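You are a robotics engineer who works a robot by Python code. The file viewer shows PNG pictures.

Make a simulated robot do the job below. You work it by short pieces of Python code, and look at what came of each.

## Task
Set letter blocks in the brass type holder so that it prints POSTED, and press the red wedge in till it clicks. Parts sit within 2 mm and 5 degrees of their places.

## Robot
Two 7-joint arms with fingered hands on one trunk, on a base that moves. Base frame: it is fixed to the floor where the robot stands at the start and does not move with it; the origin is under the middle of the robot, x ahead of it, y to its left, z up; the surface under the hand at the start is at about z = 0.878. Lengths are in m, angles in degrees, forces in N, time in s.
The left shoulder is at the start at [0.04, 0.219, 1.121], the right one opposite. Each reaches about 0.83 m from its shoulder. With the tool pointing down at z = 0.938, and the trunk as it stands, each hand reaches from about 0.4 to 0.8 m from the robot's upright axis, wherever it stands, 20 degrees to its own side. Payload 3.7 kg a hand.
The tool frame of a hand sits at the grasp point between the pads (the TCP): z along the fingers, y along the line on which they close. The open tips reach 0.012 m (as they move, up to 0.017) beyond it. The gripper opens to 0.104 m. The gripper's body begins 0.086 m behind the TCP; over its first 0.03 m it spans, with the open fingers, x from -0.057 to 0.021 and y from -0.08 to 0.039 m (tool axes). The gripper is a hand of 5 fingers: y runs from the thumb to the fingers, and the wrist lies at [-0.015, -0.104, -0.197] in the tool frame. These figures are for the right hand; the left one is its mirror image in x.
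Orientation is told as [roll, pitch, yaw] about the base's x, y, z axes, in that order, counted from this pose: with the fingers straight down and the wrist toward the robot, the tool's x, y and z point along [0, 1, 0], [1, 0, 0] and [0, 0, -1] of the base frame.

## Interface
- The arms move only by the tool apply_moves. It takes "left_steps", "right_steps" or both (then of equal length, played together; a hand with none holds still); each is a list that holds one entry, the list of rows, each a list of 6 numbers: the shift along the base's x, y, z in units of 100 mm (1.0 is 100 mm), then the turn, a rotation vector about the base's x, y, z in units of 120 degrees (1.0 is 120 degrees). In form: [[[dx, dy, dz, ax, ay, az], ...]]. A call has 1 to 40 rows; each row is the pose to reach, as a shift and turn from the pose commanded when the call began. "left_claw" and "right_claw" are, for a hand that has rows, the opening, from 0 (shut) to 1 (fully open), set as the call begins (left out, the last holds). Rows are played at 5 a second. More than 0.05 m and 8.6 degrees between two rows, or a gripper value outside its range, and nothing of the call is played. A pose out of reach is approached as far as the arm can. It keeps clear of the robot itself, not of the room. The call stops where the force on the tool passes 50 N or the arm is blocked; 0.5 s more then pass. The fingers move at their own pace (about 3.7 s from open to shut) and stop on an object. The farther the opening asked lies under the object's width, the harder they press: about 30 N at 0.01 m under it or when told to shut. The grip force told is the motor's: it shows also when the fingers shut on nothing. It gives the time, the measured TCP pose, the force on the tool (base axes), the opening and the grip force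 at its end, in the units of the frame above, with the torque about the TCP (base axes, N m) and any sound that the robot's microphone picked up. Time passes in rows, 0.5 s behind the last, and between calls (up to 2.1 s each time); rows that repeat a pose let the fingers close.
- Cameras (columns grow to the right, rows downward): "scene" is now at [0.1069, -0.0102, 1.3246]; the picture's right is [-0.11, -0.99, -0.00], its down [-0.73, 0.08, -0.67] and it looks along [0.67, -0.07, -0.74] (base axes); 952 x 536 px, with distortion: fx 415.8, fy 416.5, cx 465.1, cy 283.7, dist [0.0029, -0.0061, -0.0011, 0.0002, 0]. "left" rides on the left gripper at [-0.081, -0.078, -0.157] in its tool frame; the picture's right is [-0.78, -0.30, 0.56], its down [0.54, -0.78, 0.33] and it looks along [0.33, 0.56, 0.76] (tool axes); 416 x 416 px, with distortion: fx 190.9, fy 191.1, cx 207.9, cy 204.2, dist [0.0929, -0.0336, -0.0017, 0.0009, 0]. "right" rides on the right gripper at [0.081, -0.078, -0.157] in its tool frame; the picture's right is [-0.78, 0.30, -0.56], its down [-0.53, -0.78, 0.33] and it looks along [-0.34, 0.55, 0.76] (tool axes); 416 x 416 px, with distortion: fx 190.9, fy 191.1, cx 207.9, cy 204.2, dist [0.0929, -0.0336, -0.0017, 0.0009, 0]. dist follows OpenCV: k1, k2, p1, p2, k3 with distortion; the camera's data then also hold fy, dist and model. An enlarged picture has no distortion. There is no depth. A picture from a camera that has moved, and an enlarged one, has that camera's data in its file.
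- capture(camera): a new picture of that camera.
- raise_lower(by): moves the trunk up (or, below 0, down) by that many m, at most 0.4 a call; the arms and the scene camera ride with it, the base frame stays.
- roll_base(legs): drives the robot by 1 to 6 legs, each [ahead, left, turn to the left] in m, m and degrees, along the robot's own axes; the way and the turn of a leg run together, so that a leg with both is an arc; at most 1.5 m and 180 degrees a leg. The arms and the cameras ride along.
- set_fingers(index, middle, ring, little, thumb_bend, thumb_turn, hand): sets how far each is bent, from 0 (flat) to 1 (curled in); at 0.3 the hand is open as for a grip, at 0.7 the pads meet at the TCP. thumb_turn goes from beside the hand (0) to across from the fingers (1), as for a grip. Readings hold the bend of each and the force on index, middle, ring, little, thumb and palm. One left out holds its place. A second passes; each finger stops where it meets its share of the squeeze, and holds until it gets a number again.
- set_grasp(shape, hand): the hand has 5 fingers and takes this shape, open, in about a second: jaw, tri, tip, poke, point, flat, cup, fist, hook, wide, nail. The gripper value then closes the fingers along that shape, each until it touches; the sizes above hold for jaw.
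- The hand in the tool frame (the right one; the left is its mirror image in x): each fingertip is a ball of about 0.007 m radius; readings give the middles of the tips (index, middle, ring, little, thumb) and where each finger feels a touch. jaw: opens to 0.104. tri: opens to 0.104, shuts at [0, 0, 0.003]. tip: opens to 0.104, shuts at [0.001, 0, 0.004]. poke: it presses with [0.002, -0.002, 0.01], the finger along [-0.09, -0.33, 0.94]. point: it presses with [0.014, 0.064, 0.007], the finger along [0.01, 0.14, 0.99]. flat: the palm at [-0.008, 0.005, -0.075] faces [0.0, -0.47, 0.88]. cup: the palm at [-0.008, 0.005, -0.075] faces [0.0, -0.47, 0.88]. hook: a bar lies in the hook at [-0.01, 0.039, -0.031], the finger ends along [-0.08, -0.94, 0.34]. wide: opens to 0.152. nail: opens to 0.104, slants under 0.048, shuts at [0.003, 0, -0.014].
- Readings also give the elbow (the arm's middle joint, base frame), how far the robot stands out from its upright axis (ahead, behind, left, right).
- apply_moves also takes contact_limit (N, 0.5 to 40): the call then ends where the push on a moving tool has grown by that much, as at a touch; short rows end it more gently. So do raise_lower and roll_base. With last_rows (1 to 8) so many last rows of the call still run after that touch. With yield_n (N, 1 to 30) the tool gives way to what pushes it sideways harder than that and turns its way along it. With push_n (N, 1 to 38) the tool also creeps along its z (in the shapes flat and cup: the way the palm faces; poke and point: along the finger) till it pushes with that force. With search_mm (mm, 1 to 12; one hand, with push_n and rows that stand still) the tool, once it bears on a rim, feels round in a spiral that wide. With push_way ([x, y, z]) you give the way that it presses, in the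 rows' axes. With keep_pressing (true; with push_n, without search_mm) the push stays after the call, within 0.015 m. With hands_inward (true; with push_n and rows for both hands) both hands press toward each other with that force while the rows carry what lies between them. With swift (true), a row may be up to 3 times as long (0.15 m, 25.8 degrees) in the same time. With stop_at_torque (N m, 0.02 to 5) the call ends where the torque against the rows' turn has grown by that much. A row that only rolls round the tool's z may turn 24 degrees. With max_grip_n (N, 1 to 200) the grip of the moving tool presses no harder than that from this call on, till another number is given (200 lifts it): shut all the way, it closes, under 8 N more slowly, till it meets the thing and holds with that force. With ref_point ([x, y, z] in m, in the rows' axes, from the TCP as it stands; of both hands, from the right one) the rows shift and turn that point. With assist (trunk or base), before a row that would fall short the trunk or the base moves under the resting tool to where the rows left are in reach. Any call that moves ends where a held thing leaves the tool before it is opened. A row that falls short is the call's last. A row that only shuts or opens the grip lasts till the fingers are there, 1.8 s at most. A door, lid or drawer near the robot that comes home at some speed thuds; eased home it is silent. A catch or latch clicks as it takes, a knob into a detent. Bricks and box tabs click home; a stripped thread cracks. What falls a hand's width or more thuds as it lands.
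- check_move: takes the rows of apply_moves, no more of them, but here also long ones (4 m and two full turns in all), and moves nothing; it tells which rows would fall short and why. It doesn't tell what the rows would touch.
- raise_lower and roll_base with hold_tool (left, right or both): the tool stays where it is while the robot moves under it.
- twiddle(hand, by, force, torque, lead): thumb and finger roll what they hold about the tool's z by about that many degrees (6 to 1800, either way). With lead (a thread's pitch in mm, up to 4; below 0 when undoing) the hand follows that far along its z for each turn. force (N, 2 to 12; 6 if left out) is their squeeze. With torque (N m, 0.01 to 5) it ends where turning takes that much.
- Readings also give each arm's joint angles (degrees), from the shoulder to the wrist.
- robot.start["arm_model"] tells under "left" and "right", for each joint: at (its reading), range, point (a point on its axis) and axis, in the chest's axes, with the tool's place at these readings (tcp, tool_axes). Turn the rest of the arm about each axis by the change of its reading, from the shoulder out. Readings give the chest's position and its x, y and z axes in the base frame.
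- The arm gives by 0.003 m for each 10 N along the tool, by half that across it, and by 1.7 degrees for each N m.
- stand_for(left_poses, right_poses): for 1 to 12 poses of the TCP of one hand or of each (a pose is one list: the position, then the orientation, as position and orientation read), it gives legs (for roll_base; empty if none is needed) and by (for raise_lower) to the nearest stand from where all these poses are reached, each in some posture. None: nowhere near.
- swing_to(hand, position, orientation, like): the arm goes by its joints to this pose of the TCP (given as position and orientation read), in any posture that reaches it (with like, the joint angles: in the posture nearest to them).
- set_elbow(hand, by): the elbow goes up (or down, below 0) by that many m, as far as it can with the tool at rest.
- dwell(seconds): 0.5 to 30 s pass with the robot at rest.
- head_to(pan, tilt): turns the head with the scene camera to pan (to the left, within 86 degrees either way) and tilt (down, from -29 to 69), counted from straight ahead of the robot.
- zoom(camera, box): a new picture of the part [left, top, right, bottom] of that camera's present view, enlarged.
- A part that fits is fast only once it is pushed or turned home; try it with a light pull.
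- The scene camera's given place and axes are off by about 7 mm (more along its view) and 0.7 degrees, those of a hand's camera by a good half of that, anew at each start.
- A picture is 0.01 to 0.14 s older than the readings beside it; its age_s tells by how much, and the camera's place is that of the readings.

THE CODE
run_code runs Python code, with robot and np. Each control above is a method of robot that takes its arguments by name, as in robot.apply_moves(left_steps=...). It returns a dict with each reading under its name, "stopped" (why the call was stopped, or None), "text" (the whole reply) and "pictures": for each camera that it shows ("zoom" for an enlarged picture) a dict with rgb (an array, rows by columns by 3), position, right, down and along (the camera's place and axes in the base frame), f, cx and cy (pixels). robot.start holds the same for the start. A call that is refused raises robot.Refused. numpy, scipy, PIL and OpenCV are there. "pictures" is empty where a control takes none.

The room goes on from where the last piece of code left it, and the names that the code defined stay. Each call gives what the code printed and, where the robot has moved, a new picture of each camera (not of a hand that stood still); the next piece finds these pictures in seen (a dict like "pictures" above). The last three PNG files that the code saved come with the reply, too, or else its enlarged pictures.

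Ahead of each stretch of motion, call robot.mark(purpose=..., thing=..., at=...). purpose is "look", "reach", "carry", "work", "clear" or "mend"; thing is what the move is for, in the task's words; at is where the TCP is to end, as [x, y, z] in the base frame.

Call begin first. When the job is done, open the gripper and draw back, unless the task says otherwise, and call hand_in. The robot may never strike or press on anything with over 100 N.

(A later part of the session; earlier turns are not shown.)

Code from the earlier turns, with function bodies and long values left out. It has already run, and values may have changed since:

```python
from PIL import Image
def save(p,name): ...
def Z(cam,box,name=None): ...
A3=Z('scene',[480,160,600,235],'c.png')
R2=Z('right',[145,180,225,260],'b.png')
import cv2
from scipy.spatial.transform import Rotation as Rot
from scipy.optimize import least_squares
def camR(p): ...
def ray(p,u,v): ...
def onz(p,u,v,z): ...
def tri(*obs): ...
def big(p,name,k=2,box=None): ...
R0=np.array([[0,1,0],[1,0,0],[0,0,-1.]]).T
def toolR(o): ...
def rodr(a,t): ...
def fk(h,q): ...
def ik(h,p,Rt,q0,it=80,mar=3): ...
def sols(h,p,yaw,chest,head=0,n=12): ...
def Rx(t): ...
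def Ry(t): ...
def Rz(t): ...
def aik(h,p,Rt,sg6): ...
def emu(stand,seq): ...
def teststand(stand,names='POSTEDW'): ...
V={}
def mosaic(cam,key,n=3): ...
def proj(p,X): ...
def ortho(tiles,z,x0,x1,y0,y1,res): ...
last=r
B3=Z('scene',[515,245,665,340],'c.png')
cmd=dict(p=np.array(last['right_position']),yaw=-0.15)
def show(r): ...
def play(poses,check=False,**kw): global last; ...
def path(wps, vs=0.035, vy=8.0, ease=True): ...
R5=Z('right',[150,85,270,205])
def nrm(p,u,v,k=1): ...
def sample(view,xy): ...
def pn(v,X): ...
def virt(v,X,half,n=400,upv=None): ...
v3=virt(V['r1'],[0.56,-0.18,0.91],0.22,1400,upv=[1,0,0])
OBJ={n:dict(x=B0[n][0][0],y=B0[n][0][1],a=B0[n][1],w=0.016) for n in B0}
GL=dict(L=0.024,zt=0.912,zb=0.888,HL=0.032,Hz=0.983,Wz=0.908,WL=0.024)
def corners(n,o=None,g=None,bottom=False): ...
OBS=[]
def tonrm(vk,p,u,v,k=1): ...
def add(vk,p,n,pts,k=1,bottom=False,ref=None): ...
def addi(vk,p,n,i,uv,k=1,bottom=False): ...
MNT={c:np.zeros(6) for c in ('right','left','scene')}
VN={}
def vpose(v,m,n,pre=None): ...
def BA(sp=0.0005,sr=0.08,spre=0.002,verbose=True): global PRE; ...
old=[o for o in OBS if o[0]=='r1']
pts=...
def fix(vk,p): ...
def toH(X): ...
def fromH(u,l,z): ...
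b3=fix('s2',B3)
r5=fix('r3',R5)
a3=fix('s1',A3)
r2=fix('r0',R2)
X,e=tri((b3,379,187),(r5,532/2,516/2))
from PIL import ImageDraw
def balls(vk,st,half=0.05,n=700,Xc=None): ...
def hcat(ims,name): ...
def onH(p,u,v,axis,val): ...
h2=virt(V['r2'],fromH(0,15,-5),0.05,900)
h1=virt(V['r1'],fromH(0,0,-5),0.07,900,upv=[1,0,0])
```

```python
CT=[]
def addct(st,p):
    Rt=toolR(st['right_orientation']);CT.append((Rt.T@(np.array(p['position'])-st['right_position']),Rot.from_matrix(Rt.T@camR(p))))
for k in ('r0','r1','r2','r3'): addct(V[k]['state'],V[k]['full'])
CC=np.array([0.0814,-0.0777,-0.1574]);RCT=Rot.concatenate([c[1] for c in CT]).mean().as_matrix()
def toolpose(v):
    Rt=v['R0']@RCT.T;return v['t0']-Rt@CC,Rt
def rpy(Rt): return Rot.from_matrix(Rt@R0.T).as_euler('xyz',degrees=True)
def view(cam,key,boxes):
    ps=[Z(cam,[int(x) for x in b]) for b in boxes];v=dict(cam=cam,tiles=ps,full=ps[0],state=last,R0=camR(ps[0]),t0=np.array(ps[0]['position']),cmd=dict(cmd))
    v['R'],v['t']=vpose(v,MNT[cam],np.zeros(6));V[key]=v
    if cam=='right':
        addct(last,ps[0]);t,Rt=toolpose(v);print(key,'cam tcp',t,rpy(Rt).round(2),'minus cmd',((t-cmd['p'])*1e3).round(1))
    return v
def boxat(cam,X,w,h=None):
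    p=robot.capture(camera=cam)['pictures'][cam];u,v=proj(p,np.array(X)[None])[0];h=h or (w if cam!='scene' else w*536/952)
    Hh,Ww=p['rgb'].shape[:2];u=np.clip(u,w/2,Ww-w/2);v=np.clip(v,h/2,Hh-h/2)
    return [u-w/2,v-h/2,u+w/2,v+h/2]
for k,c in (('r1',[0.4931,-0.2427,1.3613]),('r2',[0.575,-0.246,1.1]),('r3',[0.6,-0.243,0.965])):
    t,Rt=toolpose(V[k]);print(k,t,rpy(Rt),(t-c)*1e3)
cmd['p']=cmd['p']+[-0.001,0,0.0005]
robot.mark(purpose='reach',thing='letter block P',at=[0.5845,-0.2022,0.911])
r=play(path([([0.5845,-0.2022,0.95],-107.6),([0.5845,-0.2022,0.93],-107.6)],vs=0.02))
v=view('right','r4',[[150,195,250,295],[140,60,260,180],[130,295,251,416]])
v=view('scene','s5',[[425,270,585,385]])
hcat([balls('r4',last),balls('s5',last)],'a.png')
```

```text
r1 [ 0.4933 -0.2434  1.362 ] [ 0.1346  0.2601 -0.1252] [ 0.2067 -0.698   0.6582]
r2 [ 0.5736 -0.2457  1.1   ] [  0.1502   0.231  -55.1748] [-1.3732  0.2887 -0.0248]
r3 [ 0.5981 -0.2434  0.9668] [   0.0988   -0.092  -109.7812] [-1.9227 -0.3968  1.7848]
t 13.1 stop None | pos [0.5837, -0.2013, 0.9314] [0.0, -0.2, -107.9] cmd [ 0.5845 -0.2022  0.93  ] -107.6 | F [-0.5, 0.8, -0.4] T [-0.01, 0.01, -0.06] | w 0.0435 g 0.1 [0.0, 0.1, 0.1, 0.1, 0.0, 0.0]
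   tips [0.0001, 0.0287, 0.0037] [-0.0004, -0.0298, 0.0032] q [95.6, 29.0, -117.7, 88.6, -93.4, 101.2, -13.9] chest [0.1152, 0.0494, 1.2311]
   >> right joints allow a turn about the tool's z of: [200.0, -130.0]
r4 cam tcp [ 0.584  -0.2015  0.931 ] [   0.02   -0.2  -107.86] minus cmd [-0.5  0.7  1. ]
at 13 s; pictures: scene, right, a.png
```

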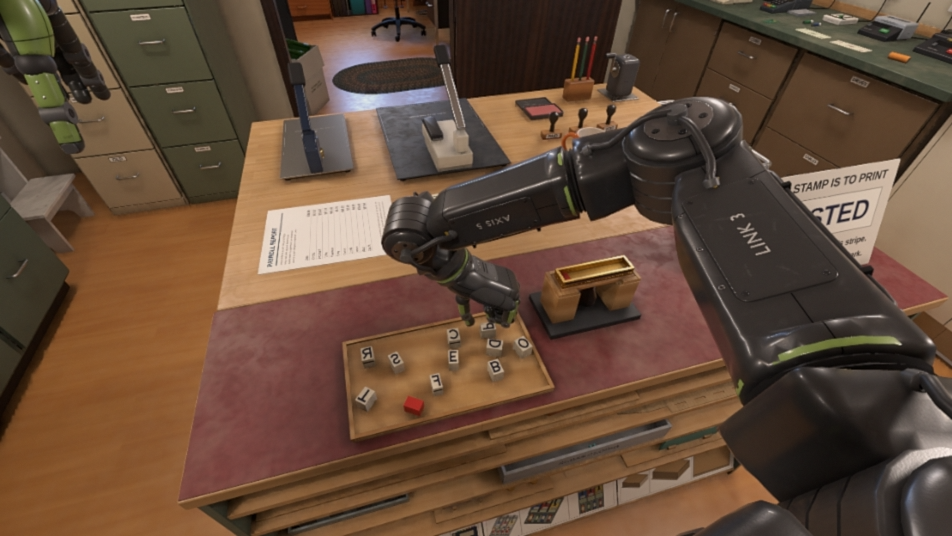

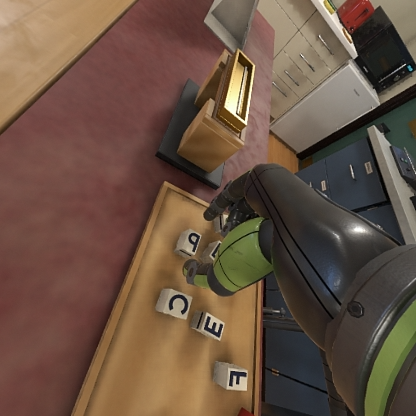

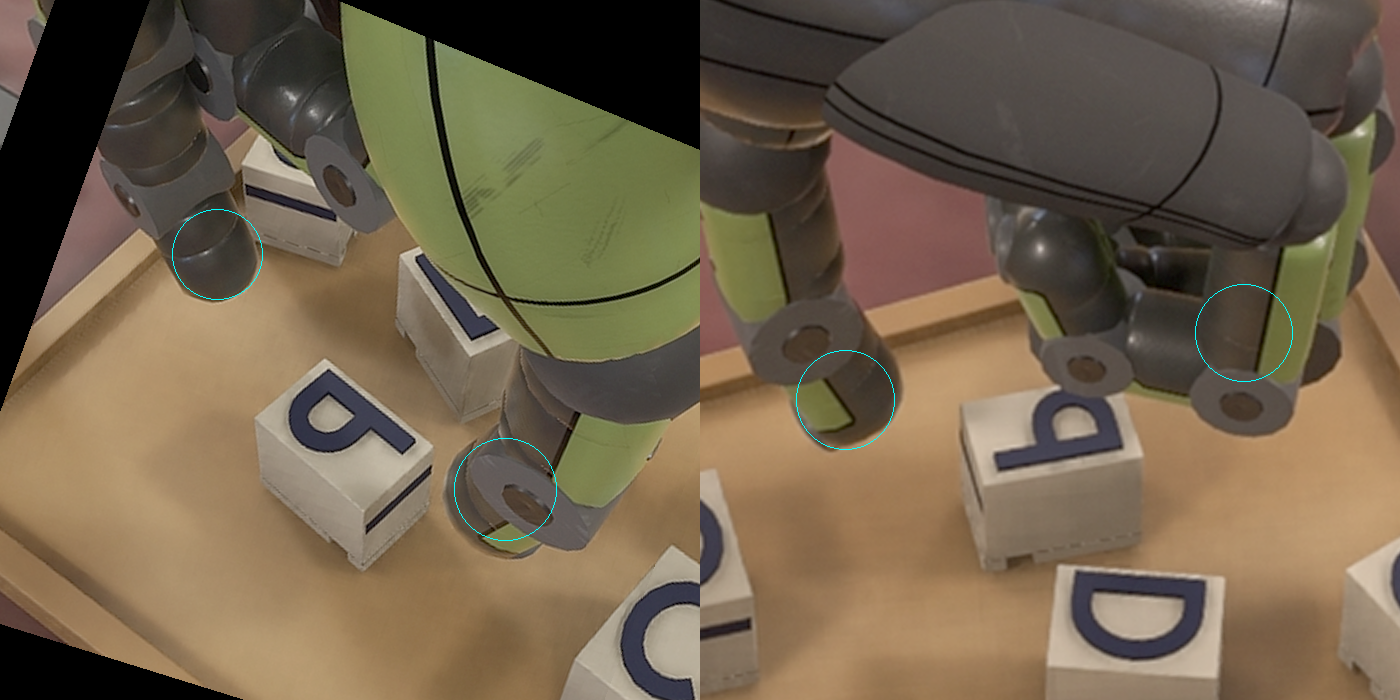

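```python
from scipy.ndimage import map_coordinates,gaussian_filter,gaussian_filter1d,binary_dilation
SG=np.array([(-1,1),(-1,-1),(1,-1),(1,1)])
def boxc(c,R,dims):
    L,w,h=dims;return np.array([c+R@np.array([s*L/2,t*w/2,z]) for z in (0,-h) for s,t in SG])
def vis_edges(C,cam):
    ctr=C.mean(0);faces=[(0,1,2,3)]+[(i,(i+1)%4,(i+1)%4+4,i+4) for i in range(4)];E={}
    for f in faces:
        fc=C[list(f)].mean(0);n=fc-ctr;n/=np.linalg.norm(n);d=cam-fc
        if n@d/np.linalg.norm(d)>0.06:
            for i in range(4):e=tuple(sorted((f[i],f[(i+1)%4])));E[e]=E.get(e,0)+1
    return list(E)
def prep(p,red=False):
    I=gaussian_filter(p['rgb'].astype(np.float32),(1.3,1.3,0));p['I']=np.sqrt(I)*16
    bad=((I[...,2]>I[...,0]*1.05)&(I[...,0]<90))|(I.max(2)<42)|(I[...,1]>I[...,0]*1.06)
    p['bad']=binary_dilation(bad,iterations=4);return p
def edgepts(p,a,b,win,thr=1.2,step=8,trim=0.1):
    ua,ub=proj(p,np.array([a,b]));L=np.linalg.norm(ub-ua)
    if L<20:return []
    d=(ub-ua)/L;n=np.array([-d[1],d[0]]);out=[];ks=np.arange(-win-2,win+3)
    for s in np.arange(trim*L,(1-trim)*L,step):
        c=ua+d*s;G=c+ks[:,None,None]*n+np.arange(-4,5)[None,:,None]*d
        if G.min()<0 or G.max()>len(p['I'])-1:continue
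        pr=np.stack([map_coordinates(p['I'][...,ch],[G[...,1],G[...,0]],order=1).mean(1) for ch in range(3)],1)
        g=np.linalg.norm(np.gradient(pr,axis=0),axis=1);bd=p['bad'][G[:,4,1].round().astype(int),G[:,4,0].round().astype(int)]
        best=None
        for i in range(2,len(ks)-2):
            if g[i]>=g[i-1] and g[i]>g[i+1] and g[i]>thr and not bd[i]:
                sc=g[i]*np.exp(-0.5*(ks[i]/win)**2)
                if best is None or sc>best[0]:best=(sc,ks[i]+0.5*(g[i-1]-g[i+1])/(g[i-1]-2*g[i]+g[i+1]))
        if best and not bd[len(ks)//2]:out.append(c+n*best[1])
    return out
def linres(p,a,b,pts):
    ua,ub=proj(p,np.array([a,b]));d=(ub-ua)/np.linalg.norm(ub-ua);return (pts-ua)@np.array([-d[1],d[0]])
def fitbox(vks,c,R,dims,sig=(3,3,3,3,3,5),sigd=(0.001,0.001,0.001),wins=(14,8,5,3),half=0.028,n=560,skip=(),name='a.png',extra=None):
    ps=[prep(virt(V[k],c-np.array([0,0,dims[2]/2]),half,n)) for k in vks];x=np.zeros(9);c=np.array(c);dims=np.array(dims)
    def mk(x): return c+x[:3]/1e3,R@Rot.from_rotvec(x[3:6],degrees=True).as_matrix(),dims+x[6:]/1e3
    for w in wins:
        C=boxc(*mk(x));D=[]
        for p in ps:
            for e in vis_edges(C,p['position']):
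                if e in skip:continue
                q=edgepts(p,C[e[0]],C[e[1]],w)
                if len(q)>2:D.append((p,e,np.array(q)))
        def res(x):
            C=boxc(*mk(x));e=np.concatenate([linres(p,C[e[0]],C[e[1]],q) for p,e,q in D]);k=max(0.8,w/6)
            return np.r_[np.sign(e)*k*np.sqrt(np.log1p((e/k)**2))/1.5,x/np.r_[sig,sigd]]
        s=least_squares(res,x);x=s.x
    C=boxc(*mk(x));ims=[]
    for p in ps:
        im=Image.fromarray((255*(p['rgb']/255.)**0.8).astype(np.uint8));d=ImageDraw.Draw(im);U=proj(p,C)
        for e in vis_edges(C,p['position']):d.line([*U[e[0]],*U[e[1]]],fill=(0,255,255))
        for pp,e,q in D:
            if pp is p:
                for u in q:d.ellipse([u[0]-1,u[1]-1,u[0]+1,u[1]+1],fill=(255,0,255))
        if extra:
            for a,b in extra:U=proj(p,np.array([a,b]));d.line([*U[0],*U[1]],fill=(0,255,0))
        ims.append(im)
    if name:hcat(ims,name)
    fitbox.ims=ims;fitbox.rms=float(np.median(np.abs(s.fun[:-9]))*1.5);fitbox.n=len(s.fun)-9;fitbox.sd=np.sqrt(np.diag(np.linalg.inv(s.jac.T@s.jac)))
    return mk(x)
def objpose(n):
    o=OBJ[n];z=GL['Wz'] if n=='W' else GL['zt']
    return np.array([o['x'],o['y'],z]),Rz(np.radians(o['a'])),np.array([GL['WL'] if n=='W' else GL['L'],o['w'],z-GL['zb']])
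def eul(R):return Rot.from_matrix(R).as_euler('xyz',degrees=True)
for n,vk,nm in (('P',['r4'],'a.png'),('P',['s4'],'b.png'),('E',['r4'],'c.png'),('C',['r4'],None),('F',['r4'],None)):
    c,R,dm=fitbox(vk,*objpose(n),sig=(3,3,0.01,0.01,0.01,5),sigd=(1,1,1),name=nm);print(n,vk,c,eul(R),dm*1e3,fitbox.rms,fitbox.n,OBJ[n])
```

```text
P ['r4'] [ 0.5853 -0.2016  0.911 ] [  -0.0003    0.0001 -106.8613] [23.6817 15.806  20.6827] 0.23144977241791603 141 {'x': np.float64(0.5846954752916765), 'y': np.float64(-0.202713511557992), 'a': np.float64(-107.799095561677), 'w': np.float64(0.016140930110102137)}
P ['s4'] [ 0.5849 -0.2027  0.911 ] [   0.0001    0.0006 -106.6423] [24.0234 16.1072 20.6001] 0.42357624084113255 147 {'x': np.float64(0.5846954752916765), 'y': np.float64(-0.202713511557992), 'a': np.float64(-107.799095561677), 'w': np.float64(0.016140930110102137)}
E ['r4'] [ 0.5556 -0.1266  0.911 ] [  0.0009   0.0001 157.7034] [23.7467 14.8619 20.6399] 0.18847942313097582 143 {'x': np.float64(0.5549877633671555), 'y': np.float64(-0.12715637689531245), 'a': np.float64(157.518122377034), 'w': np.float64(0.014880791559800806)}
C ['r4'] [ 0.5941 -0.1442  0.911 ] [  0.0001  -0.     -14.9176] [23.7752 18.2555 20.5959] 0.1669215468042523 120 {'x': np.float64(0.5936941548044086), 'y': np.float64(-0.14496107252378249), 'a': np.float64(-14.879183746960951), 'w': np.float64(0.018364581307211917)}
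F ['r4'] [ 0.5274 -0.0865  0.911 ] [-0.0012  0.0003 -9.876 ] [23.759  14.1703 20.7199] 0.2690808638911515 141 {'x': np.float64(0.5266563573778221), 'y': np.float64(-0.08659640322593905), 'a': np.float64(-10.92901001697574), 'w': np.float64(0.01395554562178118)}
at 13 s; pictures: a.png, b.png, c.png
```

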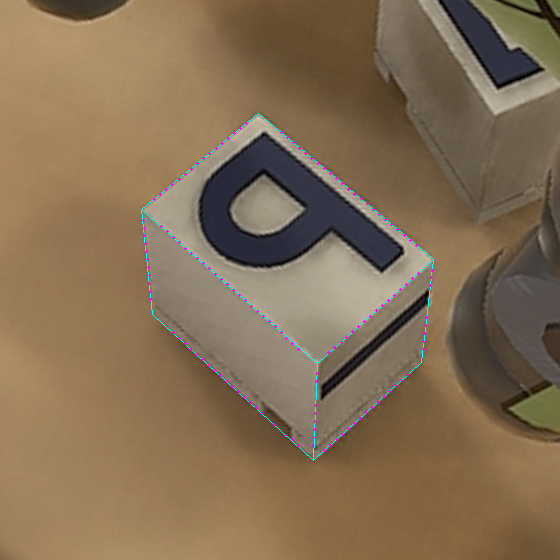

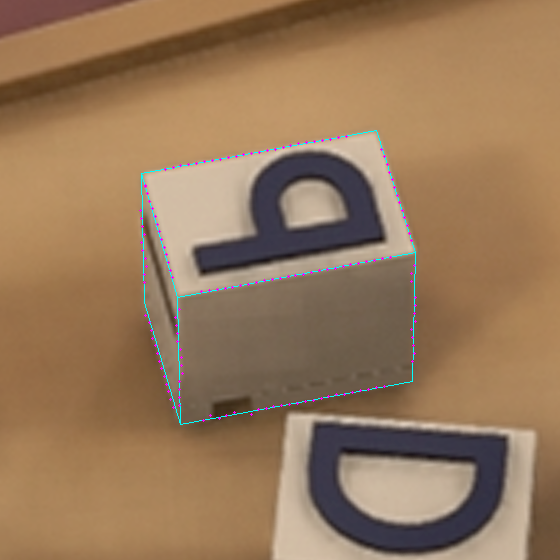

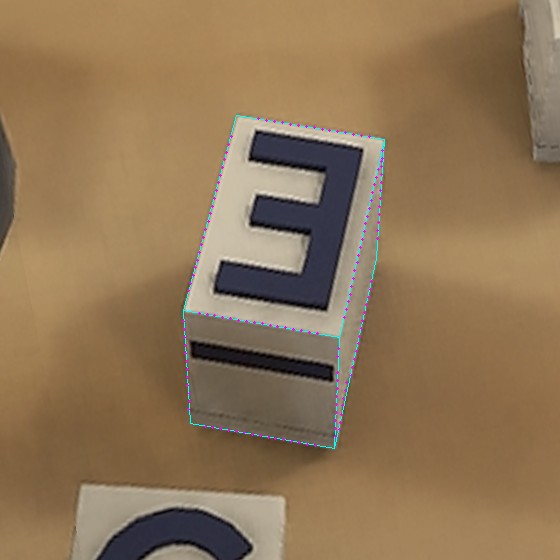

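```python
def autoobs(vk,n,minn=85):
    try: c,R,dm=fitbox([vk],*objpose(n),sig=(3,3,0.01,1,1,5),sigd=(1,1,1),name=None,wins=(12,7,4,3))
    except Exception as e: return False
    if fitbox.n<minn or fitbox.rms>0.7: return False
    C=boxc(c,R,dm);E=vis_edges(C,V[vk]['t']);xy=pn(V[vk],C)
    OBS[:]=[o for o in OBS if not(o[0]==vk and o[1]==n)]
    for i in sorted({i for e in E for i in e}): OBS.append((vk,n,i%4,i>3,xy[i],(900 if V[vk]['cam']!='scene' else 1500)*(0.6 if i>3 else 1)))
    return True
for vk in ['r0','r1','r2','r3','r4','l0','s1','s2','s3','s4','s5']:
    got=[]
    for n in ['T','S','E','D','O','W','C','B','F','R']+(['P'] if vk in('r3','r4','s4','s5') else ['P0']):
        if autoobs(vk,n):got.append((n,fitbox.n,round(fitbox.rms,2)))
    print(vk,got)
BA(sp=0.00005,sr=0.005)
BA(sp=0.0004,sr=0.05)
```

```text
r0 [('T', 113, 0.56), ('S', 144, 0.34), ('E', 143, 0.35), ('D', 139, 0.39), ('O', 139, 0.32), ('W', 109, 0.39), ('C', 144, 0.22), ('B', 144, 0.27), ('F', 133, 0.27), ('R', 134, 0.35), ('P0', 129, 0.27)]
r1 [('T', 136, 0.58), ('S', 137, 0.3), ('E', 127, 0.26), ('D', 138, 0.37), ('O', 129, 0.39), ('W', 107, 0.51), ('C', 139, 0.26), ('B', 105, 0.24), ('F', 111, 0.24), ('R', 133, 0.27), ('P0', 99, 0.39)]
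r2 [('E', 96, 0.16), ('D', 113, 0.25), ('O', 143, 0.23), ('C', 90, 0.13), ('B', 138, 0.2), ('F', 132, 0.14), ('P0', 133, 0.5)]
r3 [('E', 113, 0.22), ('D', 97, 0.17), ('C', 121, 0.11), ('B', 117, 0.21), ('F', 97, 0.16), ('P', 121, 0.14)]
r4 [('E', 143, 0.2), ('D', 93, 0.14), ('C', 120, 0.17), ('F', 140, 0.15), ('P', 141, 0.18)]
l0 [('T', 104, 0.19), ('S', 138, 0.17), ('W', 105, 0.19), ('R', 112, 0.22)]
s1 [('T', 156, 0.17), ('S', 144, 0.16), ('E', 144, 0.24), ('D', 124, 0.35), ('O', 156, 0.25), ('W', 145, 0.13), ('C', 110, 0.25), ('B', 146, 0.23), ('F', 103, 0.3), ('R', 144, 0.19), ('P0', 117, 0.34)]
s2 [('T', 149, 0.18), ('S', 137, 0.17), ('E', 114, 0.16), ('D', 124, 0.2), ('O', 155, 0.27), ('W', 144, 0.14), ('C', 151, 0.18), ('B', 149, 0.23), ('F', 136, 0.26), ('R', 111, 0.16), ('P0', 149, 0.29)]
s3 [('T', 149, 0.22), ('S', 138, 0.34), ('E', 107, 0.42), ('D', 124, 0.44), ('O', 142, 0.29), ('W', 144, 0.29), ('C', 143, 0.38), ('B', 141, 0.28), ('F', 129, 0.34), ('R', 104, 0.39), ('P0', 133, 0.6)]
s4 [('T', 147, 0.24), ('S', 135, 0.3), ('E', 114, 0.27), ('D', 129, 0.26), ('O', 147, 0.25), ('W', 142, 0.27), ('C', 150, 0.26), ('B', 149, 0.24), ('F', 125, 0.25), ('R', 136, 0.38), ('P', 147, 0.3)]
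s5 [('E', 114, 0.28), ('D', 129, 0.29), ('O', 150, 0.27), ('C', 152, 0.37), ('B', 148, 0.3), ('P', 140, 0.34)]
rms 0.53720978653914 cost 249.4612744860173 worst [(('s3', 'F', 3, False), array([-0.4, -3.6])), (('r1', 'H', 0, False), array([-2. , -3.5])), (('s3', 'F', 2, False), array([-1.2, -3.5])), (('s2', 'H', 0, False), array([ 3.1, -1. ]))]
right [4.0701 4.2623 1.2425] [ 0.0613 -0.4271  0.2551] sd [1.108  0.7387 1.5164]
left [-3.5053  0.4112  5.1522] [ 0.0704 -0.0624  0.0485] sd [1.6278 1.6609 1.7676]
scene [-3.0979  3.5441 -6.6005] [-0.094   0.0454  0.1168] sd [0.8577 1.534  1.424 ]
pre [-0.0011 -0.0007  0.001 ]
l0 [ 0.001   0.0013 -0.0006] [ 0. -0. -0.]
r0 [ 0.0146 -0.0525 -0.0071] [-0.0058 -0.0006 -0.0014]
r1 [0.0768 0.0988 0.0196] [ 0.0109 -0.0084  0.0016]
r2 [-0.1856  0.0079  0.0483] [-0.      0.0119 -0.0006]
r3 [ 0.1641  0.1574 -0.1357] [ 0.0067 -0.0098 -0.004 ]
r4 [-0.0703 -0.2135  0.0754] [-0.0064  0.0043  0.0044]
s1 [-0.0163  0.0507 -0.0235] [0.0052 0.0028 0.0028]
s2 [0.0742 0.0279 0.0358] [ 0.0021 -0.0091  0.0032]
s3 [-0.0399 -0.0131 -0.0192] [-0.0009  0.0049 -0.0016]
s4 [-0.0071 -0.0269  0.003 ] [-0.0028  0.0005 -0.0014]
s5 [-0.0116 -0.0381  0.0041] [-0.0036  0.0009 -0.0029]
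B {'x': 0.5103, 'y': -0.1754, 'a': 174.2434, 'w': 0.0166} 0.24 0.19
C {'x': 0.5933, 'y': -0.1427, 'a': -14.7675, 'w': 0.0186} 0.26 0.19
D {'x': 0.548, 'y': -0.1938, 'a': 54.7097, 'w': 0.0181} 0.21 0.16
E {'x': 0.5544, 'y': -0.1249, 'a': 157.6239, 'w': 0.0152} 0.29 0.2
F {'x': 0.5259, 'y': -0.0844, 'a': -9.8418, 'w': 0.0143} 0.35 0.22
H {'x': 0.5686, 'y': -0.3866, 'a': -9.7377, 'w': 0.1256} 0.23 0.17
O {'x': 0.5299, 'y': -0.2351, 'a': -174.463, 'w': 0.019} 0.18 0.16
P {'x': 0.5843, 'y': -0.2009, 'a': -106.8337, 'w': 0.016} 0.2 0.15
P0 {'x': 0.6024, 'y': -0.2445, 'a': -110.2933, 'w': 0.0159} 0.18 0.15
R {'x': 0.6168, 'y': -0.006, 'a': -9.7511, 'w': 0.0174} 0.45 0.28
S {'x': 0.5879, 'y': -0.0429, 'a': -173.9829, 'w': 0.0156} 0.4 0.25
T {'x': 0.5473, 'y': 0.0163, 'a': 128.1616, 'w': 0.0172} 0.47 0.28
W {'x': 0.5079, 'y': -0.0423, 'a': 45.6873, 'w': 0.0162} 0.41 0.26
{'L': (0.0241, 0.03), 'zt': (0.9086, 1.99), 'zb': (0.8877, 2.0), 'HL': (0.0323, 0.19), 'Hz': (0.9774, 1.99), 'Wz': (0.906, 1.99), 'WL': (0.024, 0.09)}
rms 0.4586653820400842 cost 145.52690334326257 worst [(('s3', 'F', 3, False), array([-0.6, -3.5])), (('r1', 'H', 0, False), array([-1.8, -3.5])), (('s3', 'F', 2, False), array([-1.3, -3.4])), (('r0', 'H', 2, False), array([0.7, 3.3]))]
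right [4.3683 2.3129 1.0948] [-0.047  -0.3275  0.0441] sd [1.218  0.9206 1.5471]
left [-2.6203 -0.0301  3.9058] [ 0.0401 -0.0394 -0.0575] sd [1.7125 1.8007 1.8464]
scene [-1.0267  2.7693 -5.4503] [-0.0265 -0.0446  0.09  ] sd [1.4313 1.6222 1.5598]
pre [-0.0005 -0.0006  0.0003]
l0 [ 0.0526  0.0592 -0.0268] [-0.0004 -0.002   0.001 ]
r0 [-0.12   -0.1761  0.2273] [ 0.0073 -0.0022 -0.0021]
r1 [ 0.2394  0.2029 -0.2645] [ 0.035  -0.0077 -0.0295]
r2 [-0.2913 -0.0485  0.2851] [-0.0291  0.0262  0.0114]
r3 [ 0.1287  0.2882 -0.5693] [ 0.0277 -0.0326  0.0302]
r4 [ 0.022  -0.3478  0.3361] [-0.0066  0.0213 -0.0088]
s1 [0.0464 0.0947 0.0026] [ 0.0216 -0.0076  0.0132]
s2 [ 0.1272 -0.0526 -0.0582] [ 0.0081 -0.0092  0.0006]
s3 [-0.1103  0.0486  0.0451] [-0.0082  0.0107 -0.0059]
s4 [-0.104  -0.0031  0.0458] [-0.0152  0.0031  0.007 ]
s5 [ 0.0095 -0.0658 -0.023 ] [-0.0053  0.0028 -0.0151]
B {'x': 0.5105, 'y': -0.1766, 'a': 174.3236, 'w': 0.0166} 0.51 0.47
C {'x': 0.5933, 'y': -0.144, 'a': -14.6965, 'w': 0.0185} 0.56 0.48
D {'x': 0.5482, 'y': -0.195, 'a': 54.8142, 'w': 0.018} 0.48 0.43
E {'x': 0.5544, 'y': -0.1263, 'a': 157.701, 'w': 0.0151} 0.6 0.48
F {'x': 0.5259, 'y': -0.0859, 'a': -9.7959, 'w': 0.0142} 0.68 0.53
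H {'x': 0.5694, 'y': -0.3874, 'a': -9.7018, 'w': 0.1254} 0.57 0.42
O {'x': 0.5302, 'y': -0.2362, 'a': -174.3911, 'w': 0.0189} 0.44 0.42
P {'x': 0.5845, 'y': -0.202, 'a': -106.7008, 'w': 0.016} 0.47 0.43
P0 {'x': 0.6025, 'y': -0.2454, 'a': -110.1998, 'w': 0.0159} 0.45 0.43
R {'x': 0.6166, 'y': -0.0078, 'a': -9.6769, 'w': 0.0173} 0.88 0.62
S {'x': 0.5878, 'y': -0.0445, 'a': -173.9265, 'w': 0.0155} 0.79 0.57
T {'x': 0.5472, 'y': 0.0144, 'a': 128.2377, 'w': 0.0171} 0.92 0.63
W {'x': 0.508, 'y': -0.044, 'a': 45.7419, 'w': 0.0161} 0.79 0.58
{'L': (0.024, 0.04), 'zt': (0.9106, 2.07), 'zb': (0.8898, 2.08), 'HL': (0.0322, 0.19), 'Hz': (0.9785, 2.04), 'Wz': (0.908, 2.07), 'WL': (0.0239, 0.1)}
at 13 s; pictures: none, as the robot has not moved
```

```python
tg=np.array([0.5850,-0.2022,0.9090])
r=play(path([(tg,-106.5)],vs=0.012),contact_limit=5)
r=play([(cmd['p'],cmd['yaw'])],right_claw=0,max_grip_n=10)
v=view('right','r5',[[150,195,250,295]])
v=view('scene','s6',[[425,270,585,385]])
hcat([balls('r5',last,half=0.035),balls('s6',last,half=0.035)],'a.png')
```

```text
t 14.5 stop None | pos [0.5845, -0.2003, 0.9106] [-0.2, 0.3, -106.9] cmd [ 0.585  -0.2022  0.909 ] -106.5 | F [0.4, 1.0, -0.2] T [-0.01, -0.03, 0.02] | w 0.0435 g 0.1 [0.0, 0.0, 0.0, 0.0, 0.0, 0.0]
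   tips [0.0001, 0.0287, 0.0037] [-0.0004, -0.0298, 0.0032] q [93.4, 28.6, -118.3, 87.8, -95.1, 98.9, -14.3] chest [0.1152, 0.0496, 1.2311]
   >> right joints allow a turn about the tool's z of: [200.0, -130.0]
t 16.2 stop None | pos [0.5846, -0.2005, 0.9106] [-0.2, 0.3, -106.9] cmd [ 0.585  -0.2022  0.909 ] -106.5 | F [0.0, 0.2, 0.5] T [0.01, 0.02, 0.0] | w 0.0212 g 9.5 [8.9, 0.0, 0.0, 0.0, 8.9, 0.1]
   tips [0.0008, 0.0144, 0.0043] [0.0012, -0.019, 0.0036] q [93.4, 28.6, -118.3, 87.8, -95.1, 98.9, -14.3] chest [0.1152, 0.0495, 1.2311]
   >> right_mean force: [0.01, 0.02, 0.24]
   >> right_touch: [[0.0016, 0.0105, 0.0039], -, -, -, [0.0016, -0.0146, 0.0018]]
   >> right joints allow a turn about the tool's z of: [200.0, -130.0]
r5 cam tcp [ 0.5843 -0.2002  0.9108] [  -0.15    0.52 -106.79] minus cmd [-0.7  2.   1.8]
at 16 s; pictures: scene, right, a.png
```

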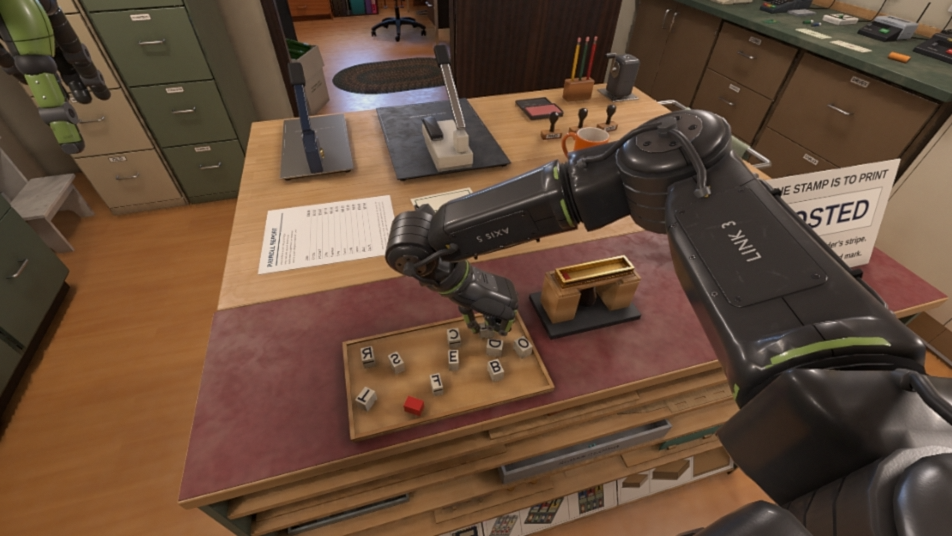

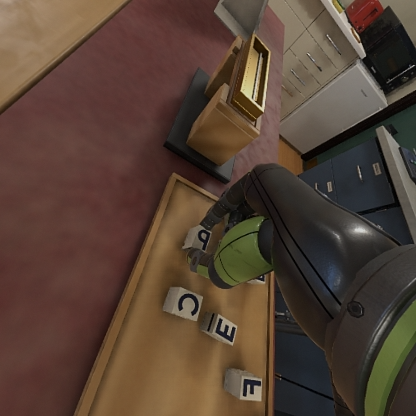

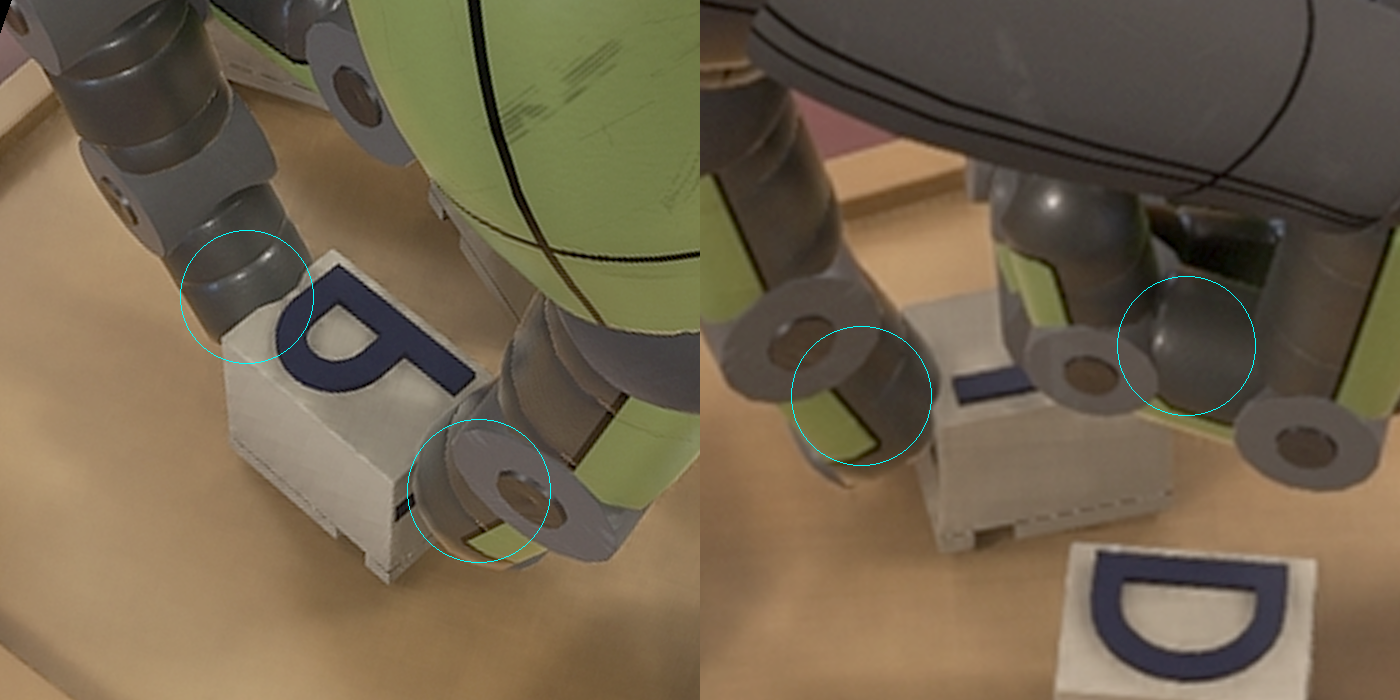

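```python
def intool(vk,c,R):
    t,Rt=toolpose(V[vk]);return Rt.T@(c-t),Rt.T@R
def fromtool(vk,c,R):
    t,Rt=toolpose(V[vk]);return t+Rt@c,Rt@R
c,R,dm=fitbox(['r5'],*objpose('P'),sig=(3,3,2,4,4,5),name='a.png');print(c,eul(R),fitbox.rms,fitbox.n,fitbox.sd)
held=intool('r5',c,R);print(held[0]*1e3,eul(R0@held[1]))
```

```text
[ 0.5835 -0.2027  0.9096] [   1.0638   -0.9075 -105.9952] 0.3866533617806076 91 [0.2351 0.1508 0.3671 0.2199 0.4623 0.3747 0.001  0.001  0.001 ]
[-0.0561  2.6871  1.1677] [ 1.2113 -1.426   0.7947]
at 16 s; pictures: a.png
```

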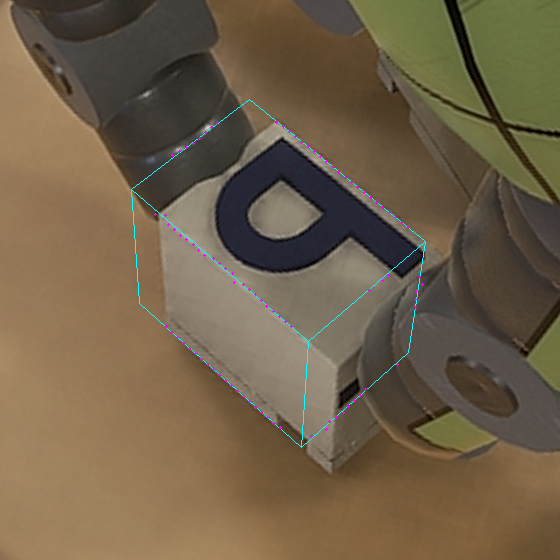

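```python
MASK=[]
def prep(p):
    I=gaussian_filter(p['rgb'].astype(np.float32),(1.3,1.3,0));p['I']=np.sqrt(I)*16
    bad=((I[...,2]>I[...,0]*1.05)&(I[...,0]<90))|(I.max(2)<prep.dark)|(I[...,1]>I[...,0]*1.06)
    bad=binary_dilation(bad,iterations=4).astype(np.uint8)
    for X,rad in MASK:
        u,v=proj(p,X[None])[0];cv2.circle(bad,(int(u),int(v)),int(rad*p['f']/np.linalg.norm(X-p['position'])),1,-1)
    p['bad']=bad>0;return p
prep.dark=35
def fingermask(vk):
    t,Rt=toolpose(V[vk]);f=np.array(V[vk]['state']['right_fingertips'])
    return [(t+Rt@f[0],0.008),(t+Rt@f[4],0.0095),(t+Rt@(f[4]+[0,-0.006,-0.012]),0.010),(t+Rt@(f[4]+[0,-0.01,-0.025]),0.010)]
def fitheld(vk,n,init=None,name='a.png',vks=None,**kw):
    f=np.array(V[vk]['state']['right_fingertips'])
    if init is None: init=(np.array([(f[0,0]+f[4,0])/2,(f[0,1]+f[4,1])/2+0.0005,0.0005]),R0.T)
    MASK[:]=fingermask(vk);best=None
    c,R=fromtool(vk,*init)
    c,R,dm=fitbox(vks or [vk],c,R,objpose(n)[2],sig=(3,3,1.5,5,5,5),wins=(20,12,7,4,3),name=name,**kw);MASK[:]=[]
    h=intool(vk,c,R);print('world',c,eul(R).round(2),'| in tool',(h[0]*1e3).round(2),eul(R0@h[1]).round(2),'| rms',round(fitbox.rms,2),fitbox.n,fitbox.sd[:6].round(2))
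    return h,(c,R)
held,_=fitheld('r5','P')
```

```text
world [ 0.5846 -0.199   0.9096] [   1.19   -0.08 -106.37] | in tool [-0.1  -1.23  1.22] [ 1.34 -0.6   0.42] | rms 0.27 81 [0.22 0.15 0.4  0.19 0.62 0.25]
at 16 s; pictures: a.png
```

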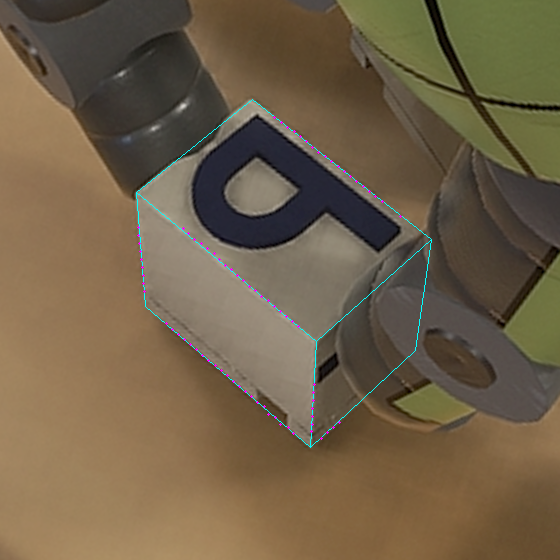

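```python
def tcp_for(held,u,l,z,da=0):
    yaw=OBJ['H']['a']+da-eul(R0@held[1])[2];return fromH(u,l,z)-toolR([0,0,yaw])@held[0],yaw
tg,yw=tcp_for(held,0,-49,26)
p0=cmd['p'].copy();y0=cmd['yaw']
ps=path([(p0+[0,0,0.04],y0),(np.array([p0[0]-0.004,p0[1]-0.04,1.03]),y0+35),(np.array([tg[0],tg[1],1.035]),yw-2),(tg,yw)],vs=0.02,vy=7)
print(tg,yw,len(ps),play(ps,check=True))
robot.mark(purpose='carry',thing='letter block P',at=tcp_for(held,0,-51,11)[0].tolist())
r=play(ps)
v=view('right','r6',[[150,195,250,295],[80,170,200,290],[0,150,130,280]])
v=view('scene','s7',[[545,215,705,305],[425,298,575,388]])
hcat([balls('r6',last,half=0.045),balls('s7',last,half=0.045)],'a.png')
held,_=fitheld('r6','P',held,name='b.png')
```

```text
[ 0.5623 -0.4358  1.0057] -10.122771710827948 20 every row is in reach
t 20.7 stop None | pos [0.5603, -0.435, 1.0059] [0.3, -0.1, -10.2] cmd [ 0.5623 -0.4358  1.0057] -10.12 | F [0.2, -0.9, 0.1] T [0.03, 0.01, -0.01] | w 0.0197 g 10.3 [8.5, 0.0, 0.1, 0.1, 8.5, 0.1]
   tips [0.0008, 0.0144, 0.0043] [0.0003, -0.0191, 0.0038] q [115.9, 90.8, -120.6, 106.2, -110.7, 52.9, -147.1] chest [0.115, 0.048, 1.231]
   >> right_touch: [[0.0014, 0.0105, 0.0043], -, -, -, [0.0005, -0.0138, 0.0037]]
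   >> right joints allow a turn about the tool's z of: [330.0, -10.0]
r6 cam tcp [ 0.5599 -0.4337  1.0062] [  0.16   0.09 -10.35] minus cmd [-2.4  2.1  0.6]
world [ 0.5586 -0.4326  1.0062] [ 0.62  0.   -9.61] | in tool [ 0.77 -1.51  0.09] [ 0.46 -0.09  0.75] | rms 0.19 81 [0.16 0.19 0.34 0.19 0.4  0.2 ]
at 21 s; pictures: scene, right, a.png, b.png
```

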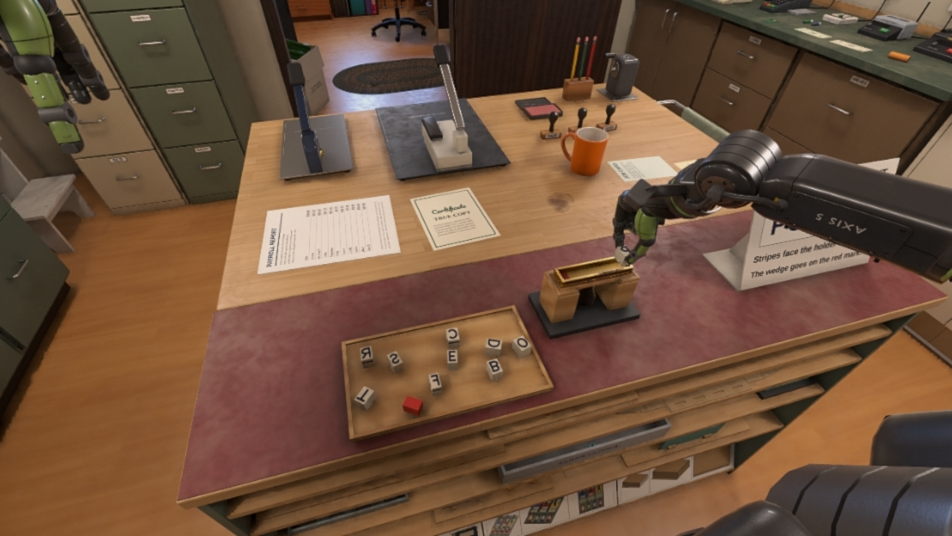

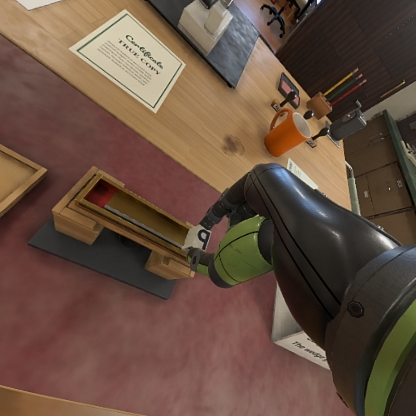

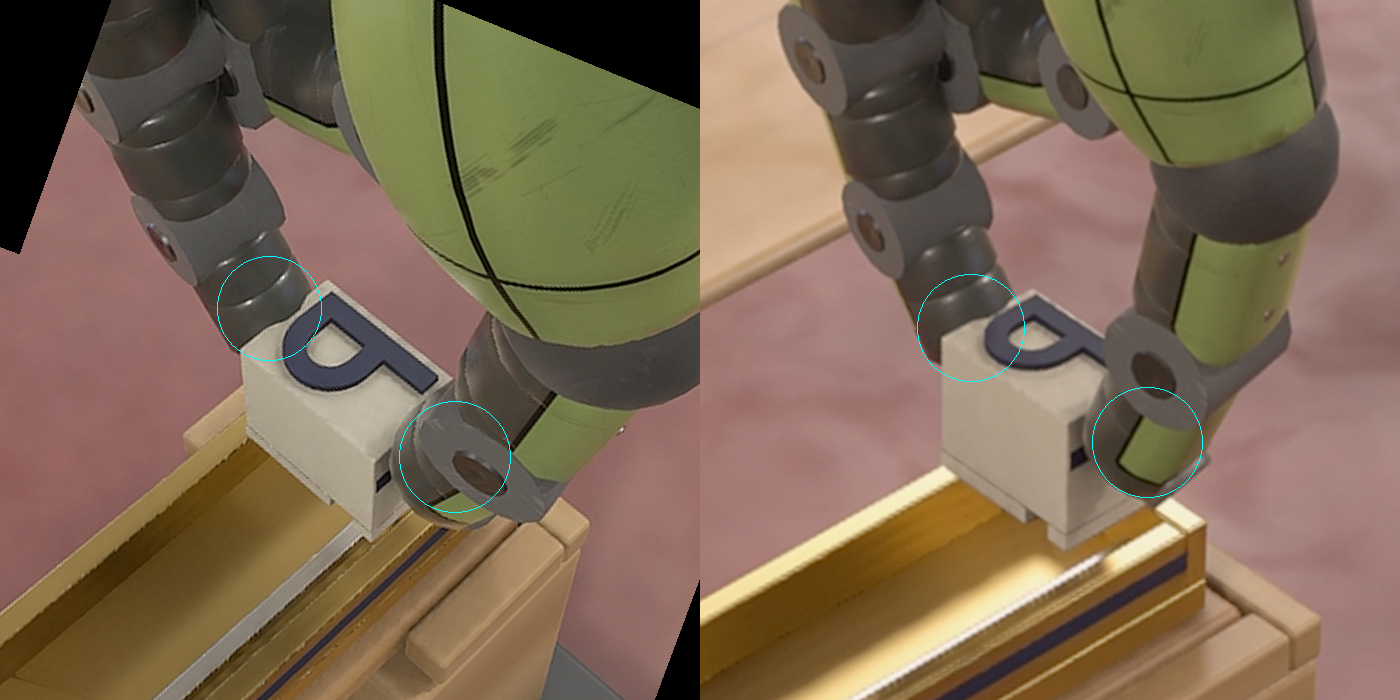

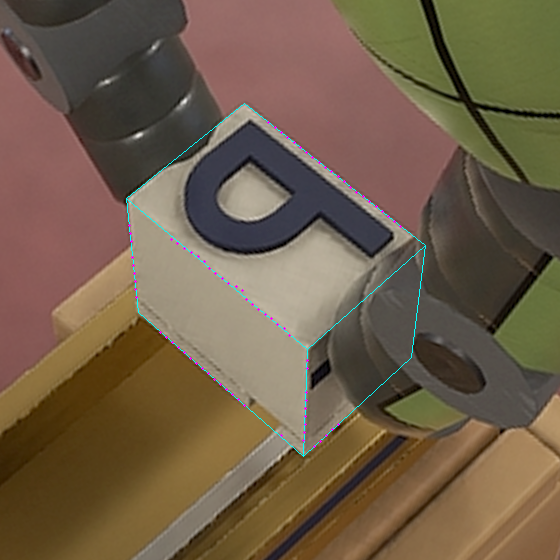

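```python
def orthoH(vk,z=0,res=0.1,U=24,Lr=70):
    us=np.arange(U,-U,-res);ls=np.arange(Lr,-Lr,-res);o=OBJ['H']
    G=np.stack([*np.meshgrid(us,ls,indexing='ij'),np.full((len(us),len(ls)),float(z))],-1)/1000
    G=G@Rz(np.radians(o['a'])).T+[o['x'],o['y'],GL['Hz']]
    im,_=sample(V[vk],pn(V[vk],G));return im.astype(np.uint8),us,ls
def vcat(ims,name):
    o=Image.new('RGB',(max(i.width for i in ims),sum(i.height for i in ims)));y=0
    for i in ims:o.paste(i,(0,y));y+=i.height
    o.save(name)
def oH(vk,z=0):
    im,us,ls=orthoH(vk,z);im=Image.fromarray(im);d=ImageDraw.Draw(im)
    for u in (16,12.5,-12.5,-16):
        for l in range(-60,61,20):d.line([(70-l)*10-15,(24-u)*10,(70-l)*10+15,(24-u)*10],fill=(0,255,255))
    for l in (62.7,59.2,-59.2,-62.7):d.line([(70-l)*10,225,(70-l)*10,255],fill=(0,255,255))
    d.text((5,5),vk);return im
vcat([oH('r6'),oH('s7')],'a.png');vcat([oH('r1'),oH('r2')],'b.png');vcat([oH('r3'),oH('s2')],'c.png')
```

```text
at 21 s; pictures: a.png, b.png, c.png
```

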